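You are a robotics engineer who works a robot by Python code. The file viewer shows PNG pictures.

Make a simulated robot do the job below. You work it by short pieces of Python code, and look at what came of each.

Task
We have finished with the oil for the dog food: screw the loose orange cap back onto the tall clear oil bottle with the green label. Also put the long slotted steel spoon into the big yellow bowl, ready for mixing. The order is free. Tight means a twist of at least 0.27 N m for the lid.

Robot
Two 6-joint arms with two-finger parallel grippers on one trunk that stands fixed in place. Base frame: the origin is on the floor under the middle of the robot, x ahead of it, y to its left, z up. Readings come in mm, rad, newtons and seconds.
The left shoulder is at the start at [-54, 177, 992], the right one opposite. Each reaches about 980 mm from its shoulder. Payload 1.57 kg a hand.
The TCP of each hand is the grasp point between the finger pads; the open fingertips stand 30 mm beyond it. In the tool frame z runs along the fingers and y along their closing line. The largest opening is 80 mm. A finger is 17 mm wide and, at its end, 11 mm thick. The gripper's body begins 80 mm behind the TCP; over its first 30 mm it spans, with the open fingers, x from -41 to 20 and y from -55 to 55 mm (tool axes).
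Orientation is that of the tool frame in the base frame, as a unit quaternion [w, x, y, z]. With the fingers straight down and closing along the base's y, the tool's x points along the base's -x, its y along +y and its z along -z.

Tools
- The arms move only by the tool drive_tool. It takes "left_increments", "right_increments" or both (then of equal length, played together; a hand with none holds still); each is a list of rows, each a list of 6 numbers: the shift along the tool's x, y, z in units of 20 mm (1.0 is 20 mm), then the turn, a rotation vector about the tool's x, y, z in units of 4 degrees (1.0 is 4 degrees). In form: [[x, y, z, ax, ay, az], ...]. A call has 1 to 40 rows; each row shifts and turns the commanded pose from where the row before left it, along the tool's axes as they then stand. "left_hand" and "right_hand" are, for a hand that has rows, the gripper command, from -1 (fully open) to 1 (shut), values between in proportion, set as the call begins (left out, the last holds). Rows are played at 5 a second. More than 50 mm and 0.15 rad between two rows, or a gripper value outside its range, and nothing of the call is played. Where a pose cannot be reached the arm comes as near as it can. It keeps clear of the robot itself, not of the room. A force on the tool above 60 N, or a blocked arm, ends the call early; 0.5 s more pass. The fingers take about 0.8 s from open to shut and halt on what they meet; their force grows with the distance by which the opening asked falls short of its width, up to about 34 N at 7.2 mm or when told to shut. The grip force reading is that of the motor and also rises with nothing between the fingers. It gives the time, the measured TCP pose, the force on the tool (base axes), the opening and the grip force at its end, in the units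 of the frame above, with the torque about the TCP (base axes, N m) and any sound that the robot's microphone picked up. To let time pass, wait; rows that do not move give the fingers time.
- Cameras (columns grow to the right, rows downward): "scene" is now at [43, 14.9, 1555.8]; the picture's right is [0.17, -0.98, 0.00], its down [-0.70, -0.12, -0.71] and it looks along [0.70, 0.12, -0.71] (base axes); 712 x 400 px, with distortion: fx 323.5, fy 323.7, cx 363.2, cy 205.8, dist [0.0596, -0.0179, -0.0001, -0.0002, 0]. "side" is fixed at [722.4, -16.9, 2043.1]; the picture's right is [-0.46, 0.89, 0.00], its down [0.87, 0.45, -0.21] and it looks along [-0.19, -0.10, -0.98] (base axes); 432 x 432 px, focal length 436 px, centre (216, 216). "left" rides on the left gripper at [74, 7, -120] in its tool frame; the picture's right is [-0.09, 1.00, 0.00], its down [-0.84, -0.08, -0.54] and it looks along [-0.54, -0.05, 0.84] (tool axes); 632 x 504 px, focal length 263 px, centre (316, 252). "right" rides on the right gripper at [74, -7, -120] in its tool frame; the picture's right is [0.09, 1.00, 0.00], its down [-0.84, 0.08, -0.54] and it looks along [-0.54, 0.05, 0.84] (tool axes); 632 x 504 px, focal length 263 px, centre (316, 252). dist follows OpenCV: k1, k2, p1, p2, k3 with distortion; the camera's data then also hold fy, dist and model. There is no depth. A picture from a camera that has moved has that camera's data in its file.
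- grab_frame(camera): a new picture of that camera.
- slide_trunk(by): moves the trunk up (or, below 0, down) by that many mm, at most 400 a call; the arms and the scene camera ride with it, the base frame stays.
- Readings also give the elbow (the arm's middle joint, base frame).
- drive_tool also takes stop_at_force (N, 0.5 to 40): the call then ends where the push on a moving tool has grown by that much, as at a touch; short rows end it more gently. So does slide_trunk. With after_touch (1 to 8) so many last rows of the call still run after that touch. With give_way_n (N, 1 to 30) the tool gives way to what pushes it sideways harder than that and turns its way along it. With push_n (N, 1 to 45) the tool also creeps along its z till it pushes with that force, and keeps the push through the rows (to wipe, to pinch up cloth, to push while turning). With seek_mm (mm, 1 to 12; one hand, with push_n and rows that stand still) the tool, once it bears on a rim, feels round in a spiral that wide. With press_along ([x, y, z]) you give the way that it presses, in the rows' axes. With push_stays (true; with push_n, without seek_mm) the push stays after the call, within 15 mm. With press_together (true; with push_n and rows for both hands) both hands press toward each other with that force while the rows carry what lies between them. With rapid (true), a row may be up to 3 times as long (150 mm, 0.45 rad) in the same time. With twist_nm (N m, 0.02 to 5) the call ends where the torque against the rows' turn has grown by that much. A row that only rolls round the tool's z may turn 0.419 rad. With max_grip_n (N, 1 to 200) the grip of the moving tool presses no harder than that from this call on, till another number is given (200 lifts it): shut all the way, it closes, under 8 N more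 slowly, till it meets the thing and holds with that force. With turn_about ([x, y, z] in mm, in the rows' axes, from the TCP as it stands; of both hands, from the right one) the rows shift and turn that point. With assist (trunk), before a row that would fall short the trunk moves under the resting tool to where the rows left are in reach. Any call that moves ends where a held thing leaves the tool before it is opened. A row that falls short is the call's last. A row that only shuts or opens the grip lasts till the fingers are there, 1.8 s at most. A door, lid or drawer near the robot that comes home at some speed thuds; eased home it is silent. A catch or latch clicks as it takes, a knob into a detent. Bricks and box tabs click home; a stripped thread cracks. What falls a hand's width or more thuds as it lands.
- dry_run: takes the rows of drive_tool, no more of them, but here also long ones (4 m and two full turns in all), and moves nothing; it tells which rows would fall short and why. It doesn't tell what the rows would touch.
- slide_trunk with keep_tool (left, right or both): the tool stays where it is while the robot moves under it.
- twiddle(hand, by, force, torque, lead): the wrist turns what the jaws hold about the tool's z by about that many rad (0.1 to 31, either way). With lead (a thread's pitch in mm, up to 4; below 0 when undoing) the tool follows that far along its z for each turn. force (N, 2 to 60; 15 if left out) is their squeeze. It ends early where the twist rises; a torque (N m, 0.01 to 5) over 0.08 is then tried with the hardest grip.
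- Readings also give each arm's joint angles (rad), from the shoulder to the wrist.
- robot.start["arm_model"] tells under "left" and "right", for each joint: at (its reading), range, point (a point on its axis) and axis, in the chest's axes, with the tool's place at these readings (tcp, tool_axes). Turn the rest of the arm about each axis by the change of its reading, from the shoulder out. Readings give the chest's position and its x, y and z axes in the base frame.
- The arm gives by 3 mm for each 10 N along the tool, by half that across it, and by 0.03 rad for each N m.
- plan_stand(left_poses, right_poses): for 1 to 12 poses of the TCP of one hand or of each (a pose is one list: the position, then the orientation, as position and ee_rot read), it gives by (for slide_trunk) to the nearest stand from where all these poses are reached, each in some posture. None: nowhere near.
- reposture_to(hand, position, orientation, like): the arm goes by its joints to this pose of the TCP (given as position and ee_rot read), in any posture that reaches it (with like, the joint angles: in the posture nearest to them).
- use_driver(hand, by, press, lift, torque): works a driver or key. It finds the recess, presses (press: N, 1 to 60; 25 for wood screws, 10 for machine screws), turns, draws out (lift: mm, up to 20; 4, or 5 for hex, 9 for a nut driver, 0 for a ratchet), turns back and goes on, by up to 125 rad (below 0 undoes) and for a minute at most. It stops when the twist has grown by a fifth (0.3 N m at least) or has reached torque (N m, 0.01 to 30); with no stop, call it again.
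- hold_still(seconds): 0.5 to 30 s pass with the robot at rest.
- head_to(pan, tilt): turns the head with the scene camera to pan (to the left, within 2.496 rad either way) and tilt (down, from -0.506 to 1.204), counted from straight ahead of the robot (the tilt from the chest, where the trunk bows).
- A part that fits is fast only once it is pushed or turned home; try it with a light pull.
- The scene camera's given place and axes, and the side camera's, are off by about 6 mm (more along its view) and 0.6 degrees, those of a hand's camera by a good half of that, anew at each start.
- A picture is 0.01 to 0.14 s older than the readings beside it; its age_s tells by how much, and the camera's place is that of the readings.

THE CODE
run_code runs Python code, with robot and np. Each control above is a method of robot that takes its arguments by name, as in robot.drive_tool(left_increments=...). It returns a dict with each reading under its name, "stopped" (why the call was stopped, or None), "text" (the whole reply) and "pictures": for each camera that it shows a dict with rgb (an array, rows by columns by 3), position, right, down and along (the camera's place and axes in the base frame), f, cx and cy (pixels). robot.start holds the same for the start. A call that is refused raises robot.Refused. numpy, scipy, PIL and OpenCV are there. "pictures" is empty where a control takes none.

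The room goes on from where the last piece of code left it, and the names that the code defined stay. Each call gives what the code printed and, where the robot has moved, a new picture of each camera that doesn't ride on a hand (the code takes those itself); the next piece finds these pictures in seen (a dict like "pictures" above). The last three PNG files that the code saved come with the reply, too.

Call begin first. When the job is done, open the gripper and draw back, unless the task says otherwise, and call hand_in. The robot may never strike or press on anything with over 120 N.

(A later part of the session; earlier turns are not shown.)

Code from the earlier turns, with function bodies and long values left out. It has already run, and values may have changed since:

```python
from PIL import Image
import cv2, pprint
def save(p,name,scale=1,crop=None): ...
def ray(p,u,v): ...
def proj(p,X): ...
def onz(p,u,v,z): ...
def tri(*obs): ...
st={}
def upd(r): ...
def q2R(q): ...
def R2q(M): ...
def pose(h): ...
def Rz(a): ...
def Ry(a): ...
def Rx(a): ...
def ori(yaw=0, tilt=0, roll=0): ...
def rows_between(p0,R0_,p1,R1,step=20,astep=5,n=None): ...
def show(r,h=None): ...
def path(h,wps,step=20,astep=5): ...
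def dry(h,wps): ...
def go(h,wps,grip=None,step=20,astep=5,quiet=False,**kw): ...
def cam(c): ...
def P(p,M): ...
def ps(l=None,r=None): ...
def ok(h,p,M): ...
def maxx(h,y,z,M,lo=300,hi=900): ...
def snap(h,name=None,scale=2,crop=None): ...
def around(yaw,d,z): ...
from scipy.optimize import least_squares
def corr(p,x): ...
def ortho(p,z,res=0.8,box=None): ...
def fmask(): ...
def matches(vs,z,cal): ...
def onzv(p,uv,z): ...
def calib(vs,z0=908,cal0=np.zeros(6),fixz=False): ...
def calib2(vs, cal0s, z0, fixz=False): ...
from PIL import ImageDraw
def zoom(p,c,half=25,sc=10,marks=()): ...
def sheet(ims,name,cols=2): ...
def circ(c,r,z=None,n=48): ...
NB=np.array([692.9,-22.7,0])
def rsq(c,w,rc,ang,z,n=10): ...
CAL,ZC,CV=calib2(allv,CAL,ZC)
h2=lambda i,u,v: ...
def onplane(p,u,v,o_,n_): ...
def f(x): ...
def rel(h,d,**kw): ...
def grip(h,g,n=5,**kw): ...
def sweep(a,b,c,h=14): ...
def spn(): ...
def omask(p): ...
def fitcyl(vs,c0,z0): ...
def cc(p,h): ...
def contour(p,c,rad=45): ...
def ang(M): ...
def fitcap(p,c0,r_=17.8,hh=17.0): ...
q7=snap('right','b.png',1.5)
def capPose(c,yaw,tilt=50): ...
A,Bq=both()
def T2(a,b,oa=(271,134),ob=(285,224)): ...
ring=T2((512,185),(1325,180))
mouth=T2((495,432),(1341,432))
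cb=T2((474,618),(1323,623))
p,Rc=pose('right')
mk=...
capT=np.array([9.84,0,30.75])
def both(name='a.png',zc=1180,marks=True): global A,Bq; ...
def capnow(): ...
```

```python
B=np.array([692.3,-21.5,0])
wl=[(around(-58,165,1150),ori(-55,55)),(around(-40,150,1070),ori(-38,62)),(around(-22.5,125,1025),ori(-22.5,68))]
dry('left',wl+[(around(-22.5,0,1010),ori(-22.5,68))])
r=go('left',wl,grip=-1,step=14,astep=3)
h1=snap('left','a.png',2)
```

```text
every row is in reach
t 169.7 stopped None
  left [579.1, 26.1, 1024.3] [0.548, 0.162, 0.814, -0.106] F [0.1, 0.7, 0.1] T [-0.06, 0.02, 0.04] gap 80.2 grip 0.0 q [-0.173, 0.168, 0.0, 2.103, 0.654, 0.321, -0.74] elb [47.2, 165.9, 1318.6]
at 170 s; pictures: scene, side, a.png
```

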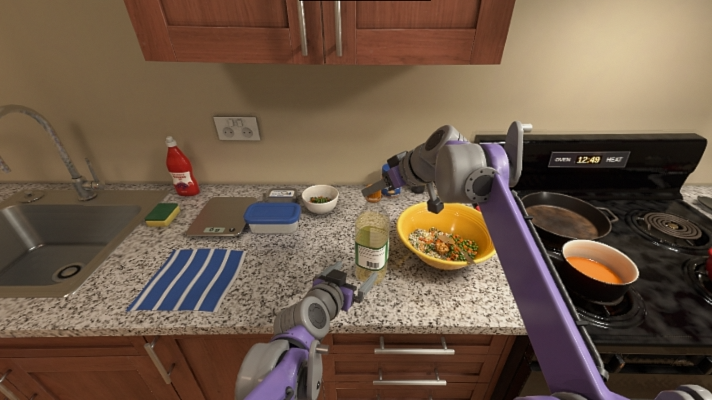

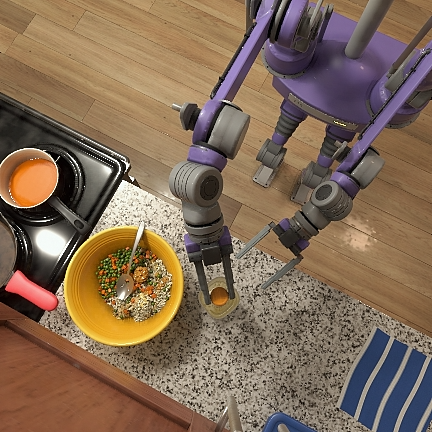

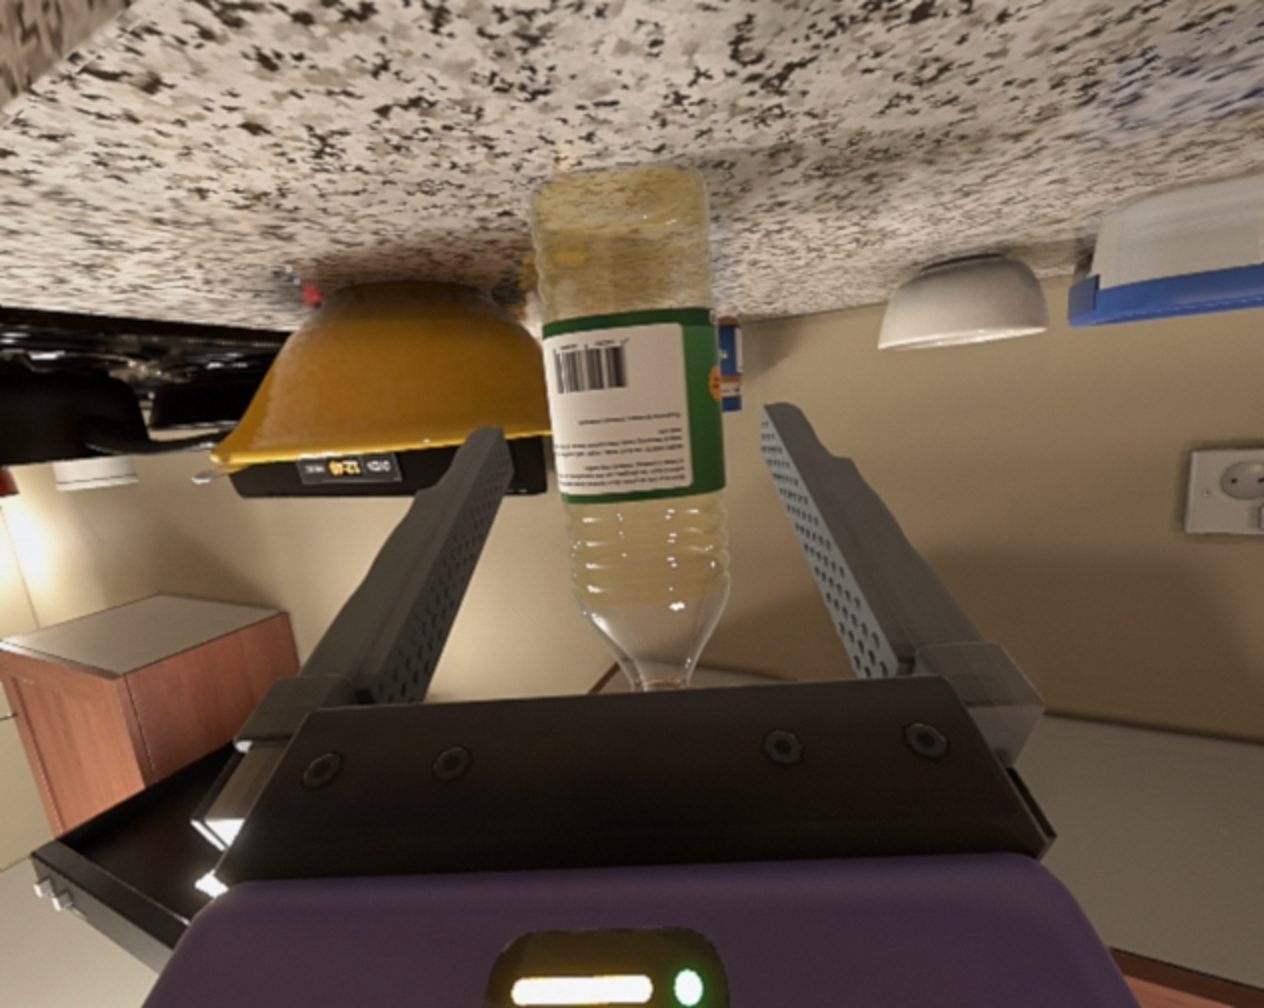

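```python
def sup(c,a,n,yaw,z,N=200):
    t=np.linspace(0,2*np.pi,N,endpoint=False);r_=a/(abs(np.cos(t))**n+abs(np.sin(t))**n)**(1/n)
    return np.c_[c[0]+r_*np.cos(t+np.radians(yaw)),c[1]+r_*np.sin(t+np.radians(yaw)),np.full(N,z)]
def edgepts(p):
    rgb=np.asarray(p['rgb']).astype(np.float32);g=(rgb[...,1]-rgb[...,0])/(rgb[...,1]+rgb[...,0]+10)
    from scipy.ndimage import map_coordinates as mc
    P3=sup(B,38,4,-22.5,966.5,120);out=[]
    for X in P3:
        nrm=(X-B)*[1,1,0];v=(p['position']-X)*[1,1,0]
        if nrm@v/np.linalg.norm(nrm)/np.linalg.norm(v)<0.3: continue
        uv=proj(p,X+np.outer(np.linspace(-6,3,60),[0,0,1]));val=mc(g,[uv[:,1]-.5,uv[:,0]-.5],order=1)
        if val.max()<0.12:continue
        th=(val[:10].mean()+val.max())/2;k=np.argmax(val>th)
        if k>2: out.append(uv[k])
    return np.array(out)
vs=[CV[i] for i in(3,4,5,6,7,8)];E=[edgepts(p) for p in vs];print([len(e) for e in E])
def f(x):
    out=[]
    for p,e in zip(vs,E):
        X=onzv(p,e,x[5])-[x[0],x[1],0];X=X@Rz(x[4])
        out.append((abs(X[:,0])**x[3]+abs(X[:,1])**x[3])**(1/x[3])-x[2])
    return np.concatenate(out)
so=least_squares(f,[692.5,-22,38,4,-22.5,966.5],loss='soft_l1',f_scale=0.4);print(so.x,np.median(abs(so.fun)))
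bx=so.x
```

```text
[8, 0, 24, 0, 30, 20]
Traceback (most recent call last):
  File "code33", line 24, in <module>
    so=least_squares(f,[692.5,-22,38,4,-22.5,966.5],loss='soft_l1',f_scale=0.4);print(so.x,np.median(abs(so.fun)))
  File "code33", line 21, in f
    X=onzv(p,e,x[5])-[x[0],x[1],0];X=X@Rz(x[4])
      ~~~~^^^^^^^^^^
  File "code9", line 50, in onzv
    d=np.array(p['along'])+np.outer((uv[:,0]-p['cx'])/p['f'],p['right'])+np.outer((uv[:,1]-p['cy'])/p['f'],p['down'])
                                     ~~^^^^^
IndexError: too many indices for array: array is 1-dimensional, but 2 were indexed
at 170 s; pictures: none, as the robot has not moved
```

```python
from scipy.ndimage import map_coordinates as mc
def edgepts(p):
    rgb=np.asarray(p['rgb']).astype(np.float32);g=rgb[...,0]
    P3=sup(B,38,4,-22.5,966.5,120);out=[]
    for X in P3:
        nrm=(X-B)*[1,1,0];v=(p['position']-X)*[1,1,0]
        if nrm@v/np.linalg.norm(nrm)/np.linalg.norm(v)<0.35: continue
        uv=proj(p,X+np.outer(np.linspace(-5,4,60),[0,0,1]));val=mc(g,[uv[:,1]-.5,uv[:,0]-.5],order=1)
        km=np.argmin(val)
        if val[km]>65 or km<10:continue
        th=(val[:km].max()+val[km])/2;k=km
        while k>0 and val[k]<th:k-=1
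        if k>1: out.append(uv[k])
    return np.array(out).reshape(-1,2)
vs=[CV[i] for i in(3,4,5,6,7,8)];E=[edgepts(p) for p in vs];print([len(e) for e in E])
so=least_squares(f,[692.5,-22,38,4,-22.5,966.5],loss='soft_l1',f_scale=0.4);print(so.x,np.median(abs(so.fun)))
bx=so.x
H=cc(h1,'left')
mk=[(sup(bx,bx[2],bx[3],bx[4],z),'red') for z in(bx[5],1044)]
sheet([zoom(H,(318,200),half=70,sc=7,marks=mk),zoom(CV[8],proj(CV[8],B+[0,0,1000]),half=70,sc=7,marks=mk)],'a.png')
```

```text
[35, 26, 38, 29, 41, 34]
[691.82 -22.63  39.86   3.2  -23.76 966.69] 0.1170919561088084
at 170 s; pictures: a.png
```

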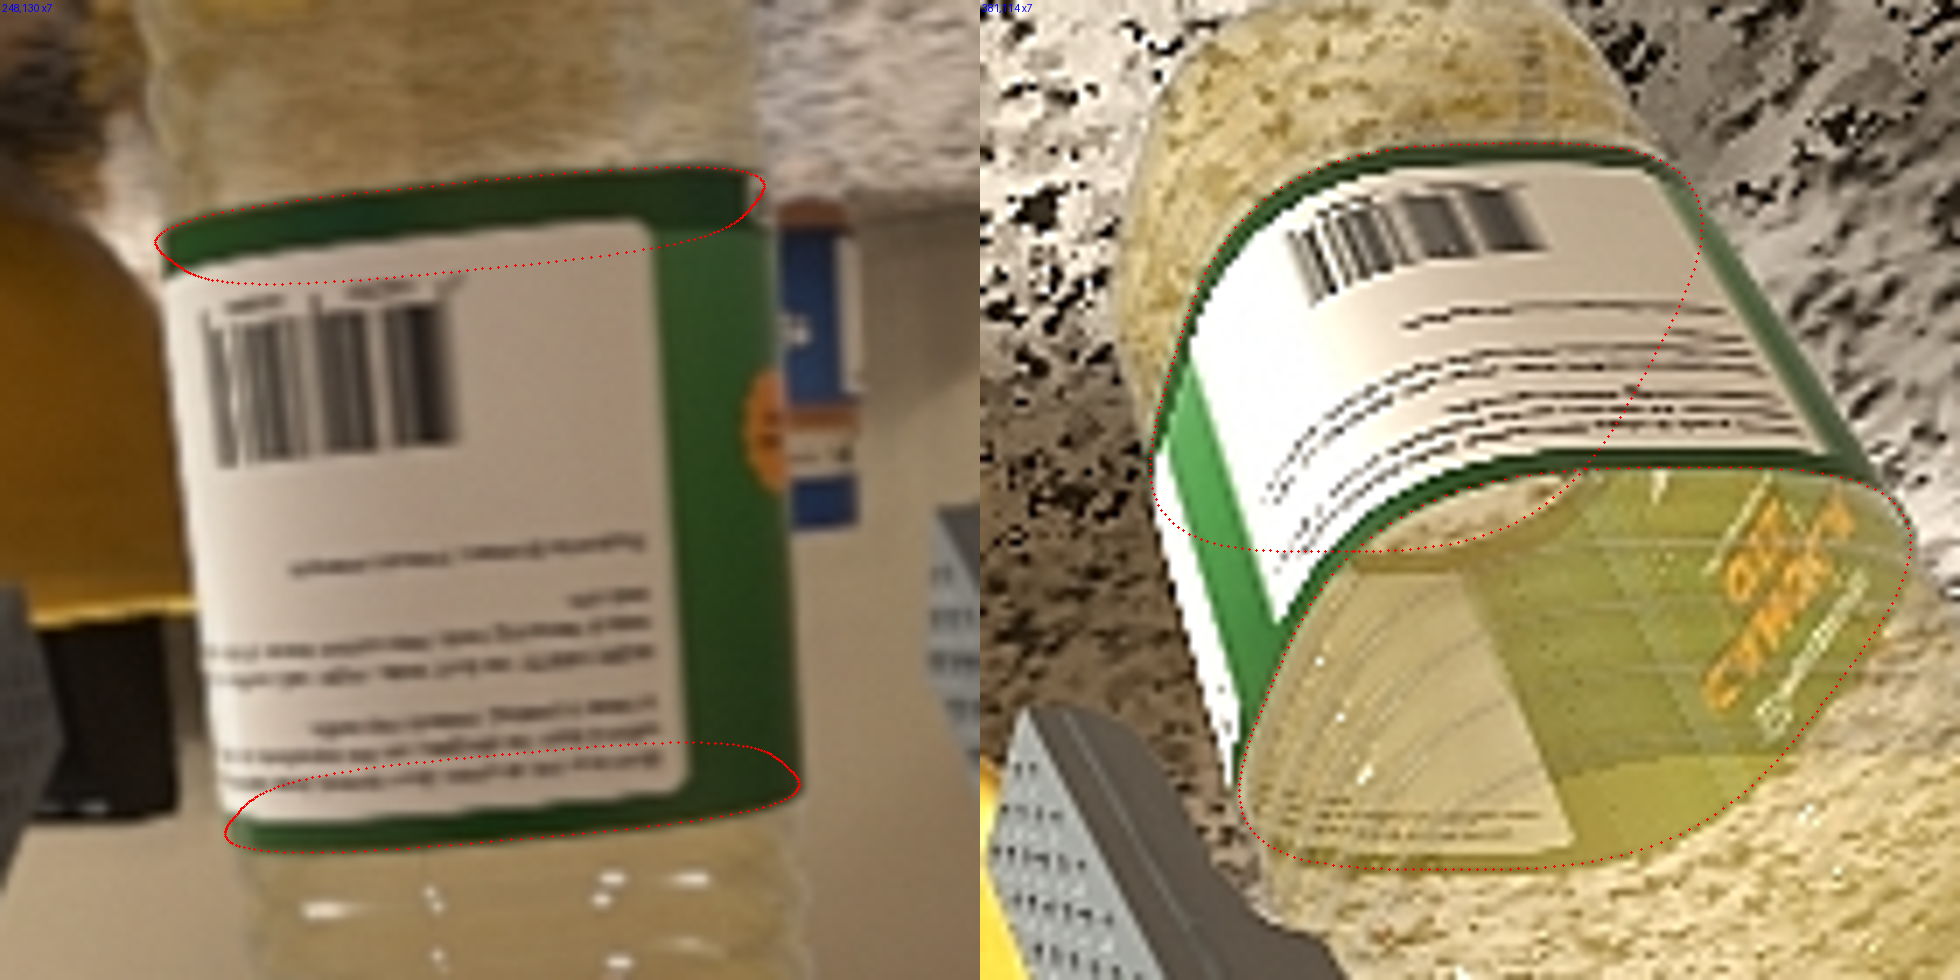

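```python
def sideview(p,yaw,c,res=0.2):
    ydir=Rz(yaw)[:,1];ys=np.arange(-50,50,res);zs=np.arange(1200,1030,-res)
    G=c+ys[None,:,None]*ydir+zs[:,None,None]*np.array([0,0,1.])
    uv=proj(p,G.reshape(-1,3)).reshape(len(zs),len(ys),2).astype(np.float32)
    im=Image.fromarray(cv2.remap(np.asarray(p['rgb']),uv[...,0]-.5,uv[...,1]-.5,cv2.INTER_CUBIC));d=ImageDraw.Draw(im)
    for z in range(1040,1200,10):
        d.text((0,(1200-z)/res-5),str(z),fill='blue')
        for y in range(-40,41,10): d.ellipse(((y+50)/res-1,(1200-z)/res-1,(y+50)/res+1,(1200-z)/res+1),fill='red')
    return im
B=np.array([692.0,-22.3,0])
sheet([sideview(CV[3],-24,B),sideview(H,-23,B),sideview(CV[4],-60,B)],'a.png',3)
```

```text
at 170 s; pictures: a.png
```

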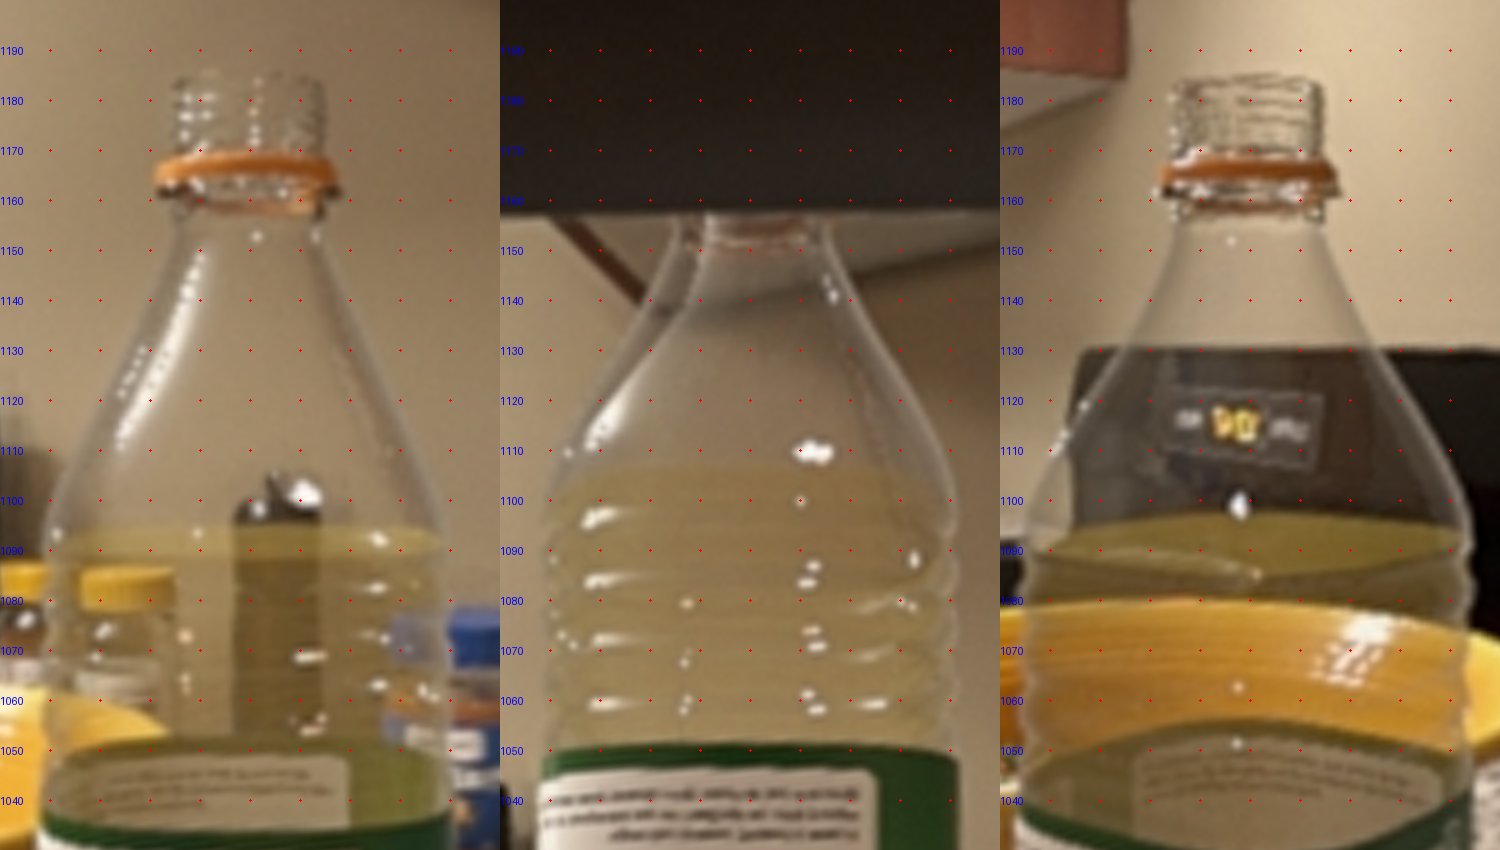

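```python
RH=ori(-24,88)
wl=[(around(-24,125,1095),ori(-24,72)),(around(-24,110,1117),RH),(around(-24,75,1117),RH)]
dry('left',wl+[(around(-24,8,1117),RH)])
```

```text
every row is in reach
at 173 s; pictures: scene, side
```

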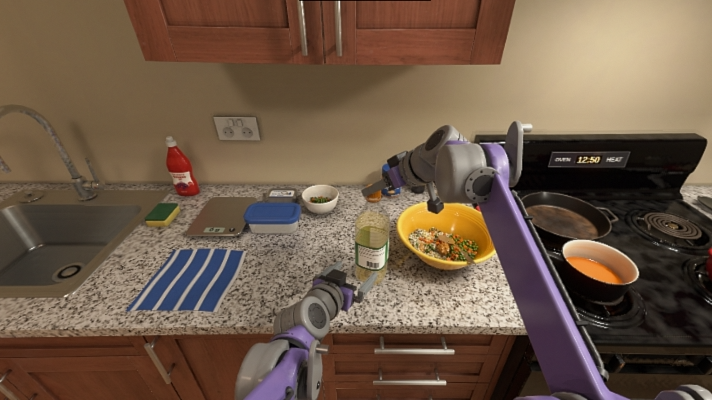

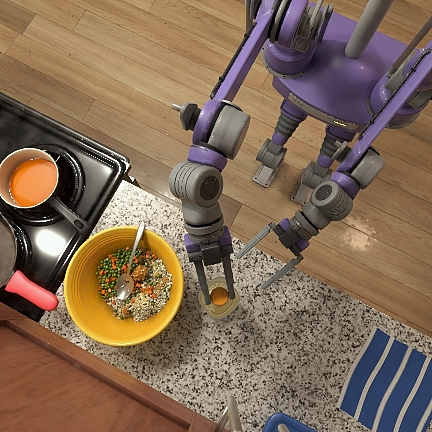

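```python
r=go('left',wl,step=10,astep=1.5);print(ang(pose('left')[1]))
h2_=snap('left','a.png',2)
```

```text
t 180.8 stopped None
  left [621.8, 9.0, 1118.5] [0.679, 0.149, 0.704, -0.146] F [0.2, -0.9, -0.4] T [0.0, -0.02, 0.01] gap 80.2 grip 0.0 q [-0.169, 0.208, 0.0, 2.011, 1.927, 0.269, -1.97] elb [62.8, 161.4, 1315.9]
{'yaw': -24.08, 'tilt': 87.97, 'lean': -0.18}
at 181 s; pictures: scene, side, a.png
```

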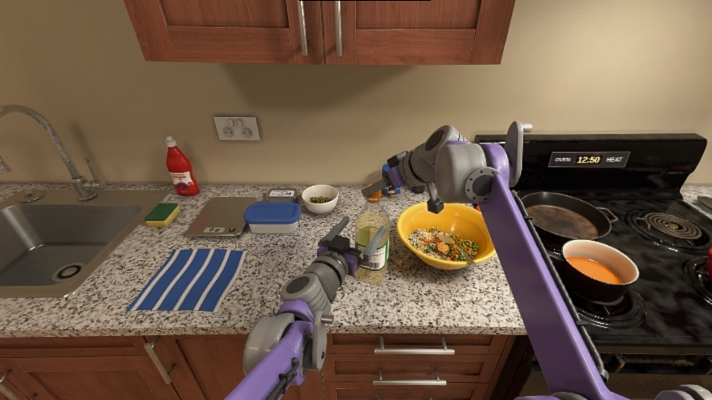

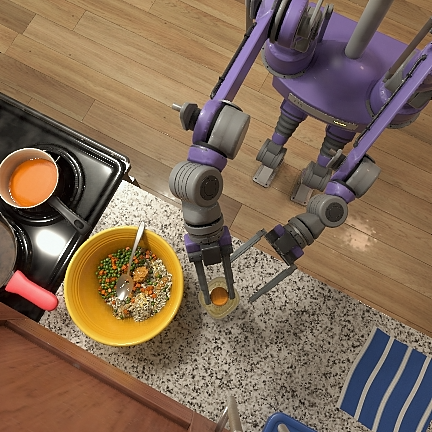

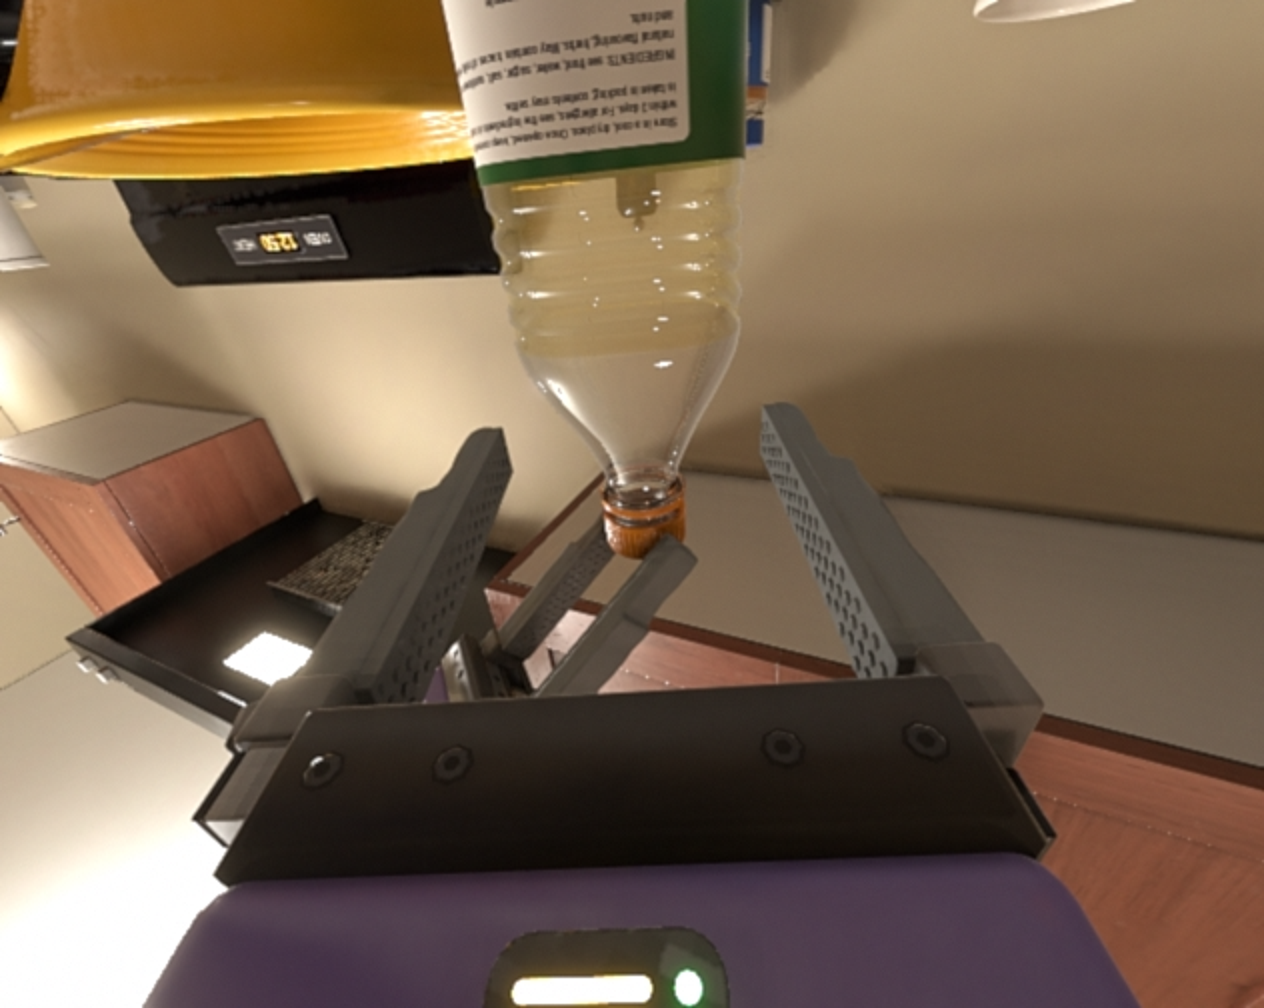

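```python
p,Rc=pose('left');fw=Rz(-24)[:,0]
d=(B-p)@fw-8
r=rel('left',fw*d+[0,0,-1.5],step=4,stop_at_force=2.5);print(ang(pose('left')[1]));show(r,'right')
h3=snap('left');h3r=snap('right','b.png',1.5)
save(h3,'a.png',4,(200,120,440,350))
```

```text
t 188.1 stopped None
  left [685.6, -17.8, 1118.4] [0.679, 0.148, 0.704, -0.145] F [0.3, -0.3, 0.6] T [-0.01, 0.01, 0.01] gap 80.2 grip 0.1 q [-0.202, 0.382, 0.0, 1.923, 1.974, 0.237, -2.019] elb [115.9, 153.7, 1292.1]
{'yaw': -23.92, 'tilt': 87.97, 'lean': -0.18}
t 188.1 stopped None
  right [680.4, -33.1, 1201.0] [0.396, -0.311, 0.852, 0.145] F [-0.7, -0.6, -0.5] T [0.01, 0.03, 0.02] gap 35.8 grip 22.6 q [-0.065, 0.487, 0.0, 1.15, 0.679, 0.796, -0.967] elb [146.8, -165.2, 1271.5]
at 189 s; pictures: scene, side, b.png, a.png
```

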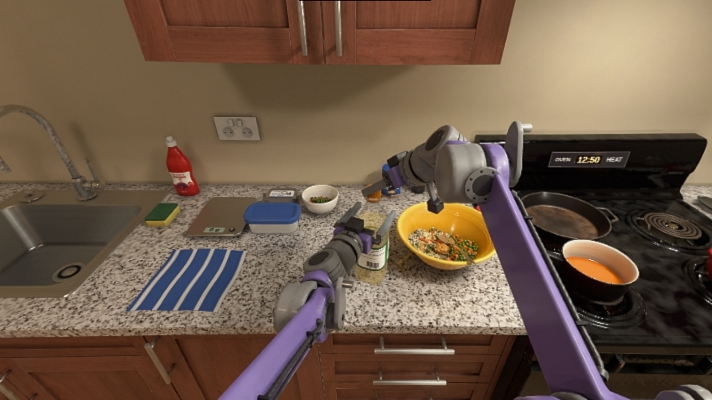

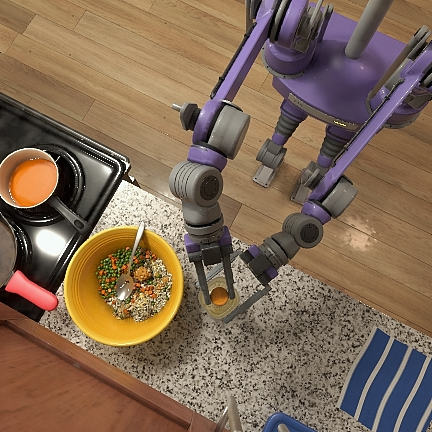

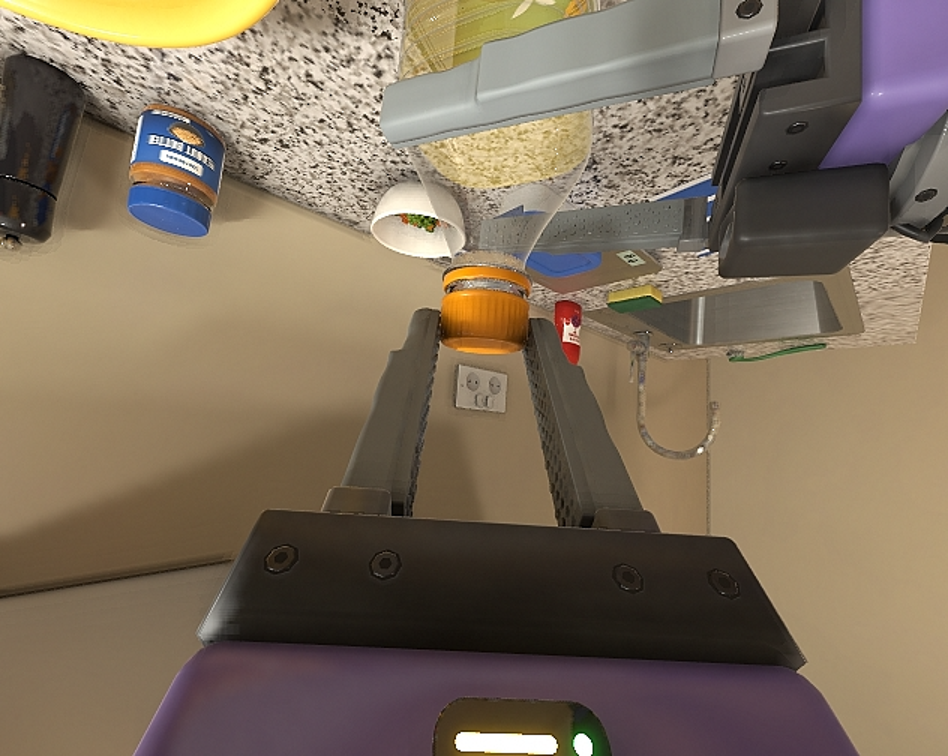

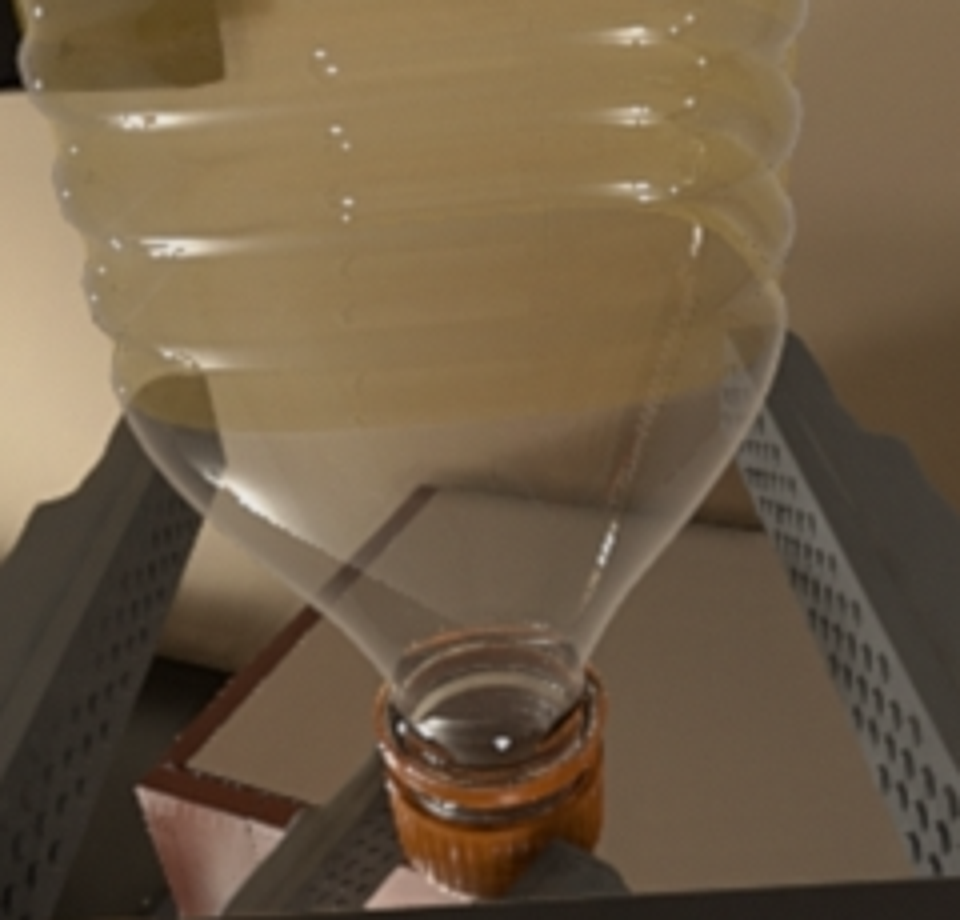

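```python
r=rel('left',[0,0,-2],step=1,stop_at_force=2.5)
r=grip('left',1,8,max_grip_n=6);show(r,'right')
r=grip('left',1,5,max_grip_n=22);show(r,'right')
r=upd(robot.hold_still(seconds=1));show(r)
def both(name='a.png'):
    global A,Bq
    a=snap('right');b=snap('left')
    A=cc(a,'right');Bq=cc(b,'left')
    sheet([zoom(A,(323,207),half=50,sc=8),zoom(Bq,(322,300),half=50,sc=8)],name)
both()
```

```text
t 192.6 stopped None
  left [684.8, -19.8, 1116.1] [0.679, 0.15, 0.704, -0.146] F [0.9, -1.2, 0.0] T [-0.05, 0.03, -0.01] gap 80.2 grip 0.0 q [-0.202, 0.384, 0.0, 1.93, 1.976, 0.237, -2.021] elb [116.0, 152.4, 1289.6]
t 195.4 stopped None
  left [684.8, -19.5, 1116.2] [0.678, 0.15, 0.704, -0.146] F [-0.4, 0.6, 0.2] T [0.03, 0.01, 0.02] gap 67.2 grip 4.2 q [-0.202, 0.384, 0.0, 1.93, 1.974, 0.239, -2.019] elb [116.0, 152.4, 1289.6]
t 195.4 stopped None
  right [680.4, -33.1, 1201.0] [0.396, -0.311, 0.852, 0.144] F [0.1, -0.9, -0.5] T [0.0, 0.05, 0.07] gap 35.8 grip 22.3 q [-0.065, 0.489, 0.0, 1.15, 0.679, 0.796, -0.967] elb [146.8, -165.2, 1271.5]
t 196.6 stopped None
  left [684.8, -19.5, 1116.2] [0.679, 0.149, 0.704, -0.145] F [0.6, -0.1, -0.2] T [0.05, 0.01, -0.02] gap 65.5 grip 19.5 q [-0.202, 0.384, 0.0, 1.93, 1.974, 0.239, -2.019] elb [116.0, 152.4, 1289.6]
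t 196.6 stopped None
  right [680.4, -33.1, 1200.9] [0.396, -0.312, 0.852, 0.145] F [-0.5, -0.9, -1.0] T [0.0, 0.01, 0.01] gap 35.8 grip 22.0 q [-0.065, 0.489, 0.0, 1.15, 0.679, 0.796, -0.967] elb [146.8, -165.2, 1271.5]
t 197.8 stopped None
  left [684.8, -19.5, 1116.2] [0.678, 0.151, 0.704, -0.146] F [0.2, -0.5, -0.3] T [0.03, 0.03, -0.01] gap 65.5 grip 19.1 q [-0.202, 0.384, 0.0, 1.93, 1.972, 0.239, -2.019] elb [116.0, 152.4, 1289.6]
  right [680.4, -33.1, 1201.0] [0.396, -0.312, 0.852, 0.145] F [-0.6, -0.9, -0.7] T [-0.01, 0.0, -0.01] gap 35.8 grip 22.4 q [-0.065, 0.489, 0.0, 1.15, 0.679, 0.796, -0.967] elb [146.8, -165.2, 1271.5]
at 198 s; pictures: scene, side, a.png
```

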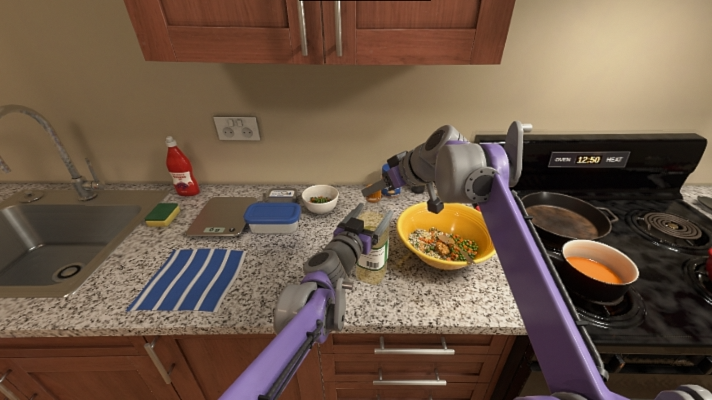

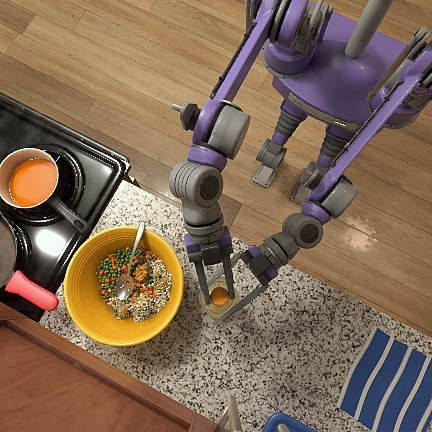

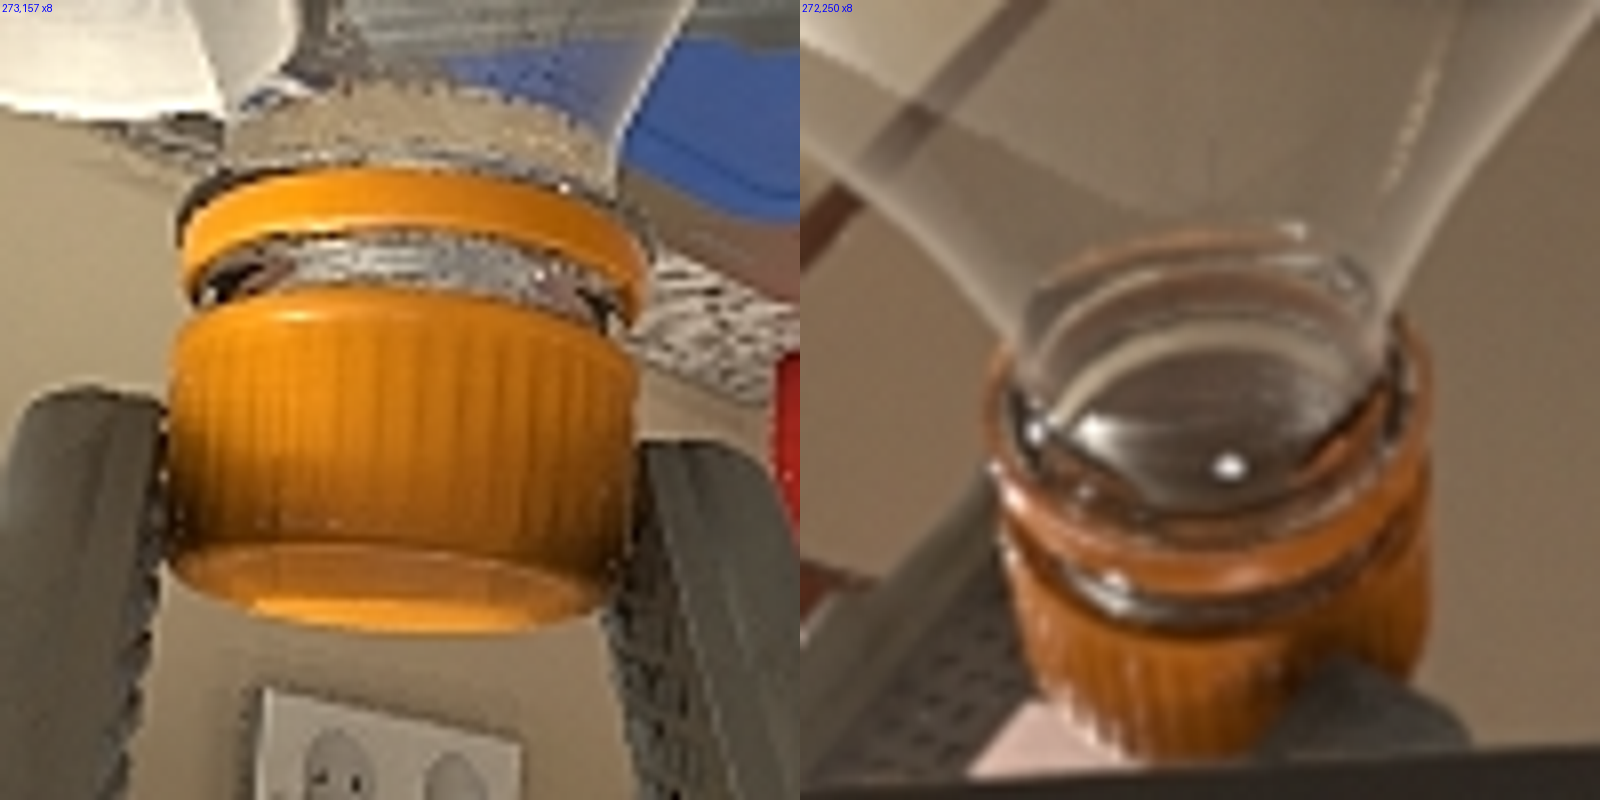

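```python
def turn(deg,per=2.5,push=None,twist=None,dz=0,hold=0,**kw):
    p,Rc=pose('right');up=Rc.T@np.array([0,0,1.]);n=int(np.ceil(abs(deg)/per))
    rows=[[*(up*dz/n/20),*(up*deg/n/4)] for _ in range(n)]+[[0]*6]*hold
    a=dict(right_increments=[[float(x) for x in r_] for r_ in rows],turn_about=[float(x) for x in capT])
    if push: a.update(push_n=push,press_along=[float(x) for x in -up])
    if twist: a['twist_nm']=twist
    a.update(kw);r=upd(robot.drive_tool(**a))
    extra=[l for l in r['text'].split('\n') if not l.startswith(('left_','right_','time_s','trunk','chest','head'))]
    print('turn',deg,'t',r['time_s'],extra,'gap',r['right_finger_gap'],r['right_grip_force'],'| L F',r['left_contact_force'],'T',r['left_ft_torque'],r['left_finger_gap']);capnow();return r
r=turn(-15,per=1.5,push=4,twist=0.2,hold=3)
both('a.png')
if not r['stopped']:
    r=turn(-20,per=1.5,push=4,twist=0.2,hold=3);both('b.png')
save(A,'c.png',1.5)
```

```text
turn -15 t 204.1 ["right joints allow a turn about the tool's z of: [3.491, -2.443]"] gap 35.8 22.6 | L F [-0.5, 0.3, -0.7] T [0.01, -0.01, -0.04] 65.5
   cap [ 691.3  -21.7 1172.7] {'yaw': 25.03, 'tilt': 50.04, 'lean': -0.21} F [ 1.8 -1.7  6. ] T@cap [0.01 0.16 0.05]
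turn -20 t 209.2 ["right joints allow a turn about the tool's z of: [2.618, -3.316]"] gap 35.8 21.8 | L F [0.2, 1.3, 0.4] T [-0.03, -0.06, -0.05] 65.4
   cap [ 691.7  -22.3 1172.7] {'yaw': 4.98, 'tilt': 50.1, 'lean': -0.18} F [ 0.7 -2.6  6.1] T@cap [ 0.03 -0.04  0.03]
at 210 s; pictures: scene, side, a.png, b.png, c.png
```

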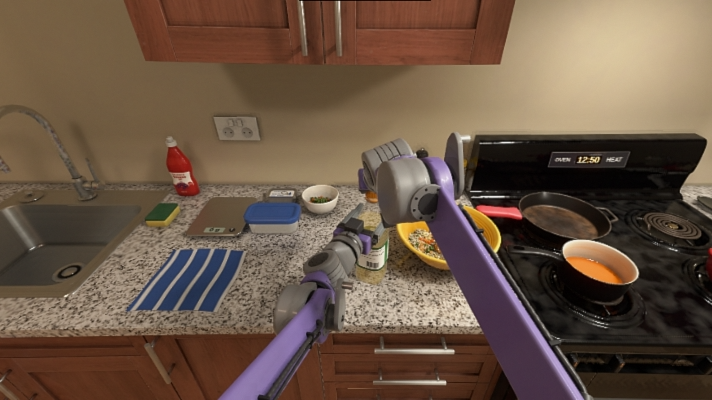

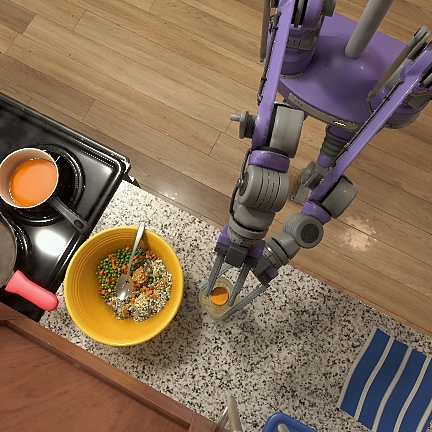

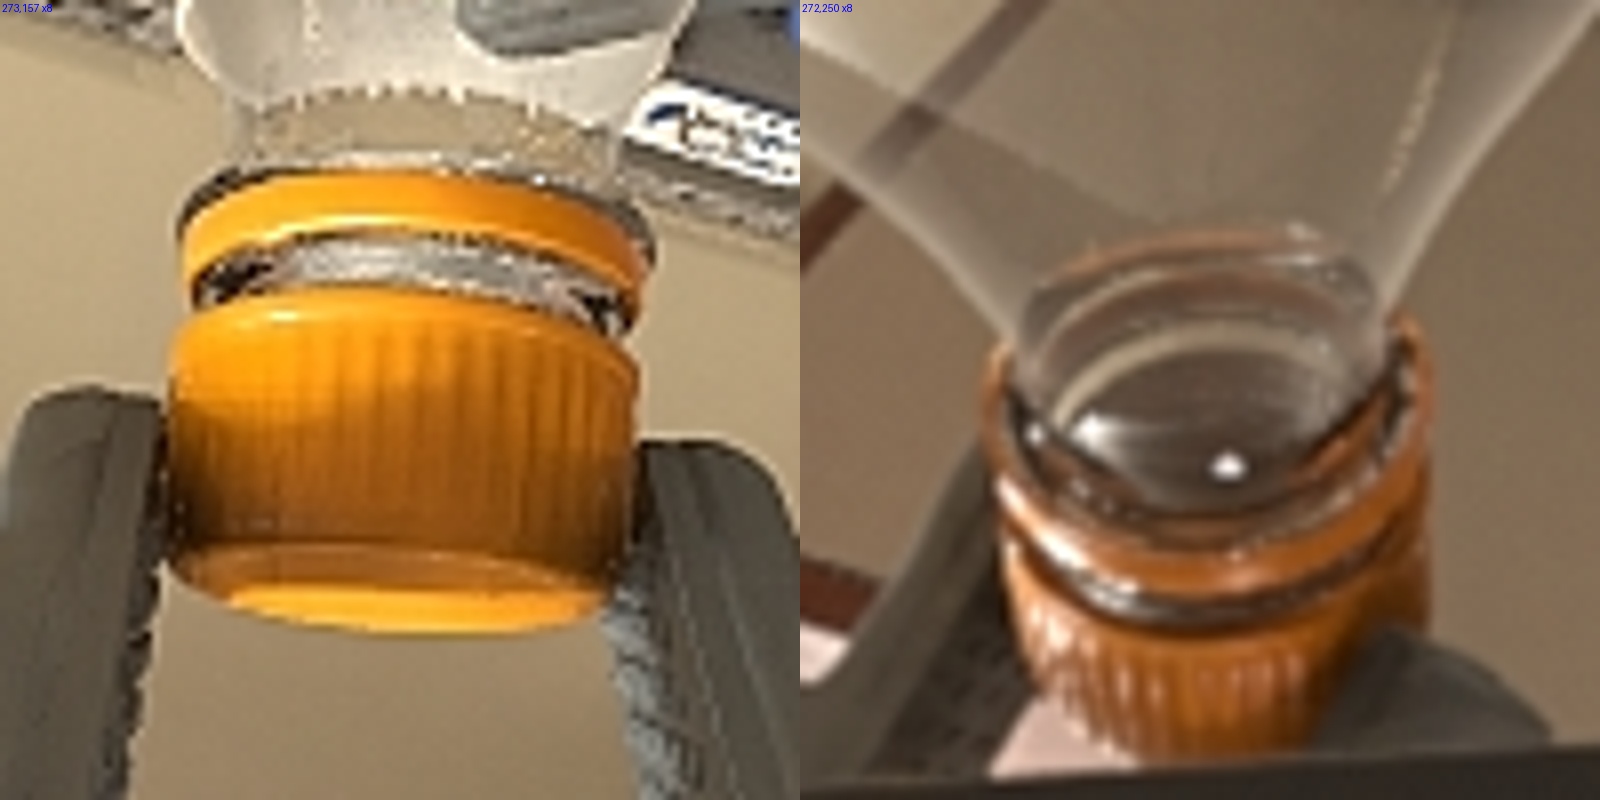

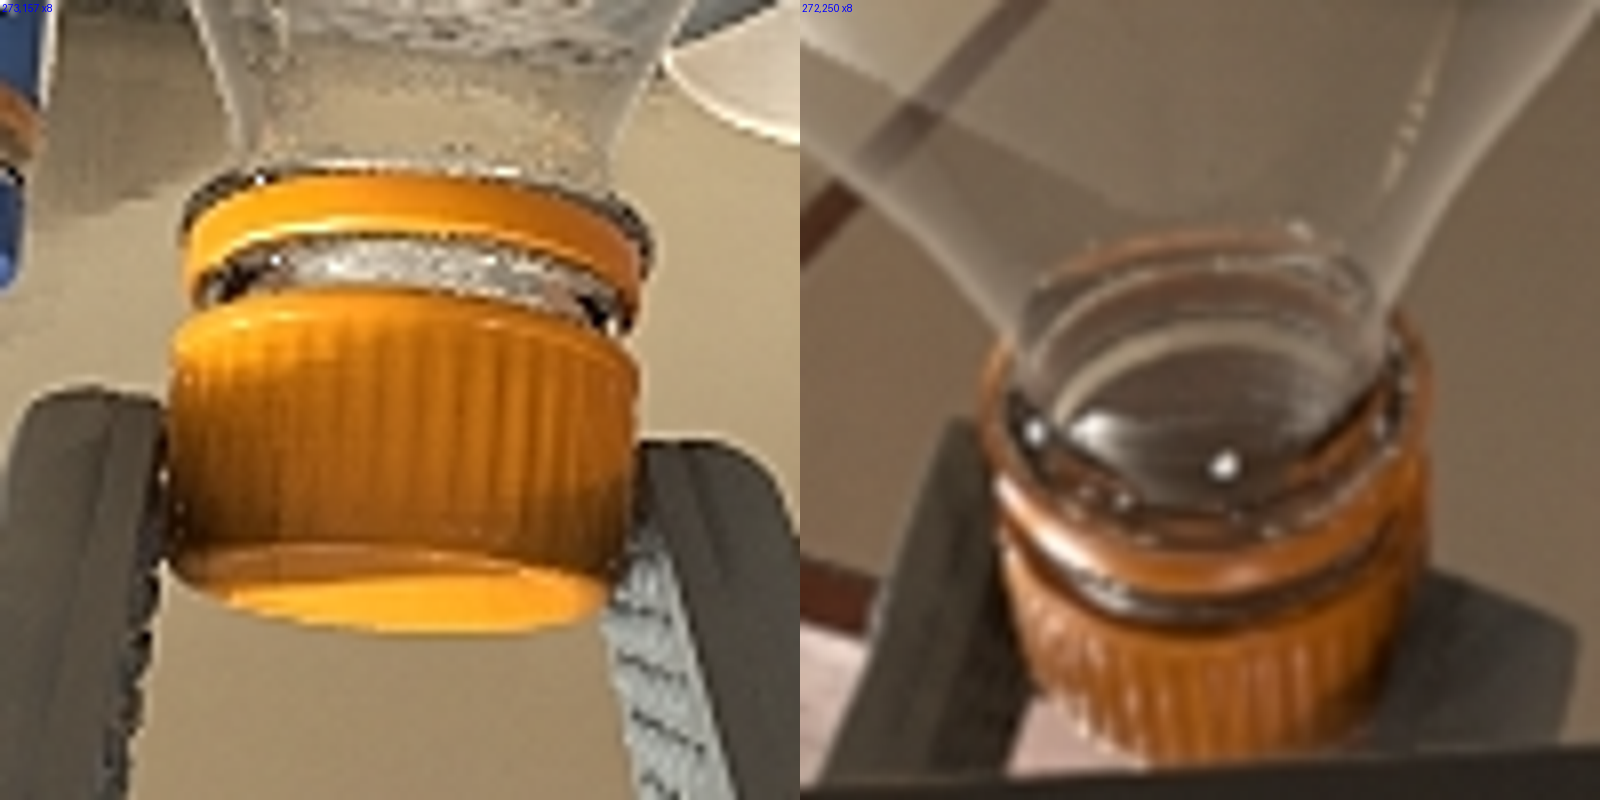

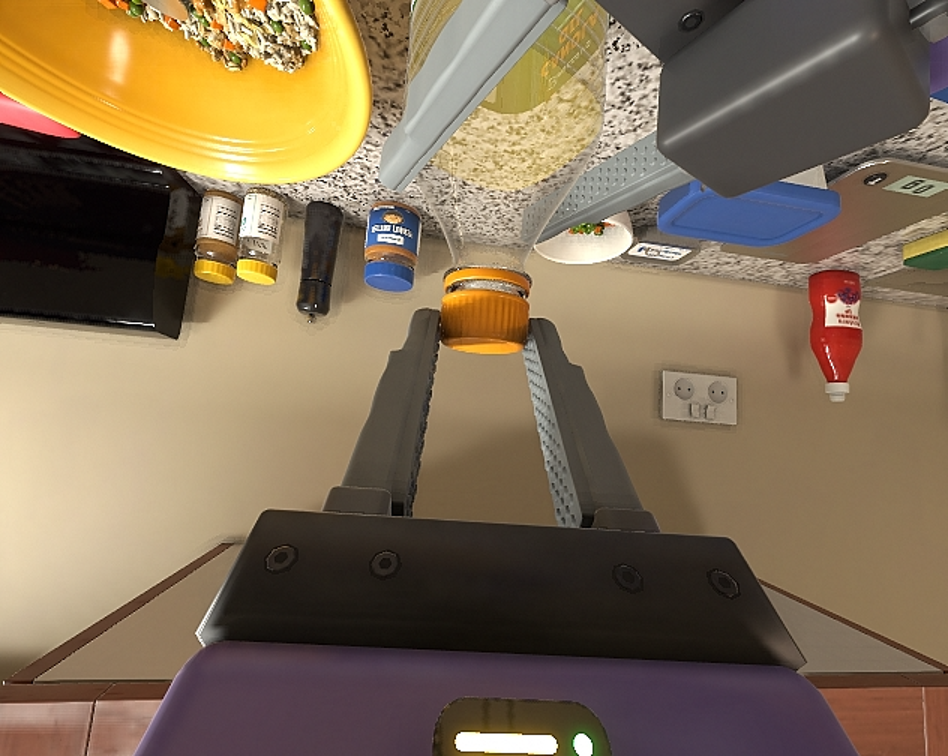

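```python
def blob(p):
    rgb=np.asarray(p['rgb']).astype(np.float32)[165:250,280:370];k=6
    sub=cv2.resize(rgb,None,fx=k,fy=k,interpolation=cv2.INTER_LINEAR)
    m=((sub[...,0]-sub[...,2])/(sub[...,0]+sub[...,2]+20)>0.45)
    col=m[:,int((323-280)*k)];tr=np.flatnonzero(np.diff(col.astype(int)))/k+165
    row=np.flatnonzero(m[int((213-165)*k)])/k+280
    return dict(u=round((row.min()+row.max())/2,2),w=round(row.max()-row.min(),2),v=tr.round(1).tolist())
print(blob(A),blob(cc(q7,'right')),blob(cc(h3r,'right')))
r=rel('right',[0,0,1.0]);capnow()
r=grip('right',-0.2,5);c0=capnow()
print(blob(snap('right')))
r=turn(43,per=3)
both('a.png');print(blob(A))
```

```text
{'u': np.float64(323.17), 'w': np.float64(60.67), 'v': [178.5, 186.5, 192.8, 235.3]} {'u': np.float64(323.17), 'w': np.float64(60.67), 'v': [193.0, 234.8, 236.0, 236.5]} {'u': np.float64(322.25), 'w': np.float64(59.17), 'v': [177.7, 185.3, 192.7, 235.8]}
t 213.0 stopped None
  right [675.5, -24.0, 1200.7] [0.422, -0.041, 0.906, 0.019] F [-1.0, -2.8, 2.8] T [0.0, -0.09, -0.03] gap 35.8 grip 22.1 q [-0.269, 0.379, 0.0, 1.227, -0.295, 0.586, 0.335] elb [112.4, -143.3, 1288.7]
   cap [ 692.6  -22.5 1173.4] {'yaw': 5.18, 'tilt': 49.95, 'lean': -0.01} F [-1.  -2.8  2.8] T@cap [ 0.07 -0.07  0.02]
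t 215.0 stopped None
  right [675.2, -24.1, 1200.8] [0.423, -0.039, 0.905, 0.018] F [-0.2, 0.0, 1.0] T [-0.01, -0.01, 0.0] gap 47.5 grip 0.1 q [-0.269, 0.377, 0.0, 1.229, -0.295, 0.585, 0.335] elb [112.4, -143.3, 1288.7]
   cap [ 692.4  -22.6 1173.5] {'yaw': 4.92, 'tilt': 50.1, 'lean': -0.02} F [-0.2  0.   1. ] T@cap [-0.01  0.   -0.  ]
{'u': np.float64(322.75), 'w': np.float64(57.5), 'v': [178.2, 186.2, 192.7, 235.0]}
turn 43 t 218.9 ["right joints allow a turn about the tool's z of: [4.014, -1.745]"] gap 47.5 0.2 | L F [-0.7, -1.0, 1.1] T [0.02, 0.01, 0.04] 65.4
   cap [ 691.3  -19.8 1171.7] {'yaw': 48.06, 'tilt': 49.89, 'lean': 0.04} F [-0.1 -0.8 -0.1] T@cap [0.05 0.03 0.04]
{'u': np.float64(320.83), 'w': np.float64(57.33), 'v': [179.3, 185.0, 186.0, 186.5, 193.8, 236.2]}
at 220 s; pictures: scene, side, a.png
```

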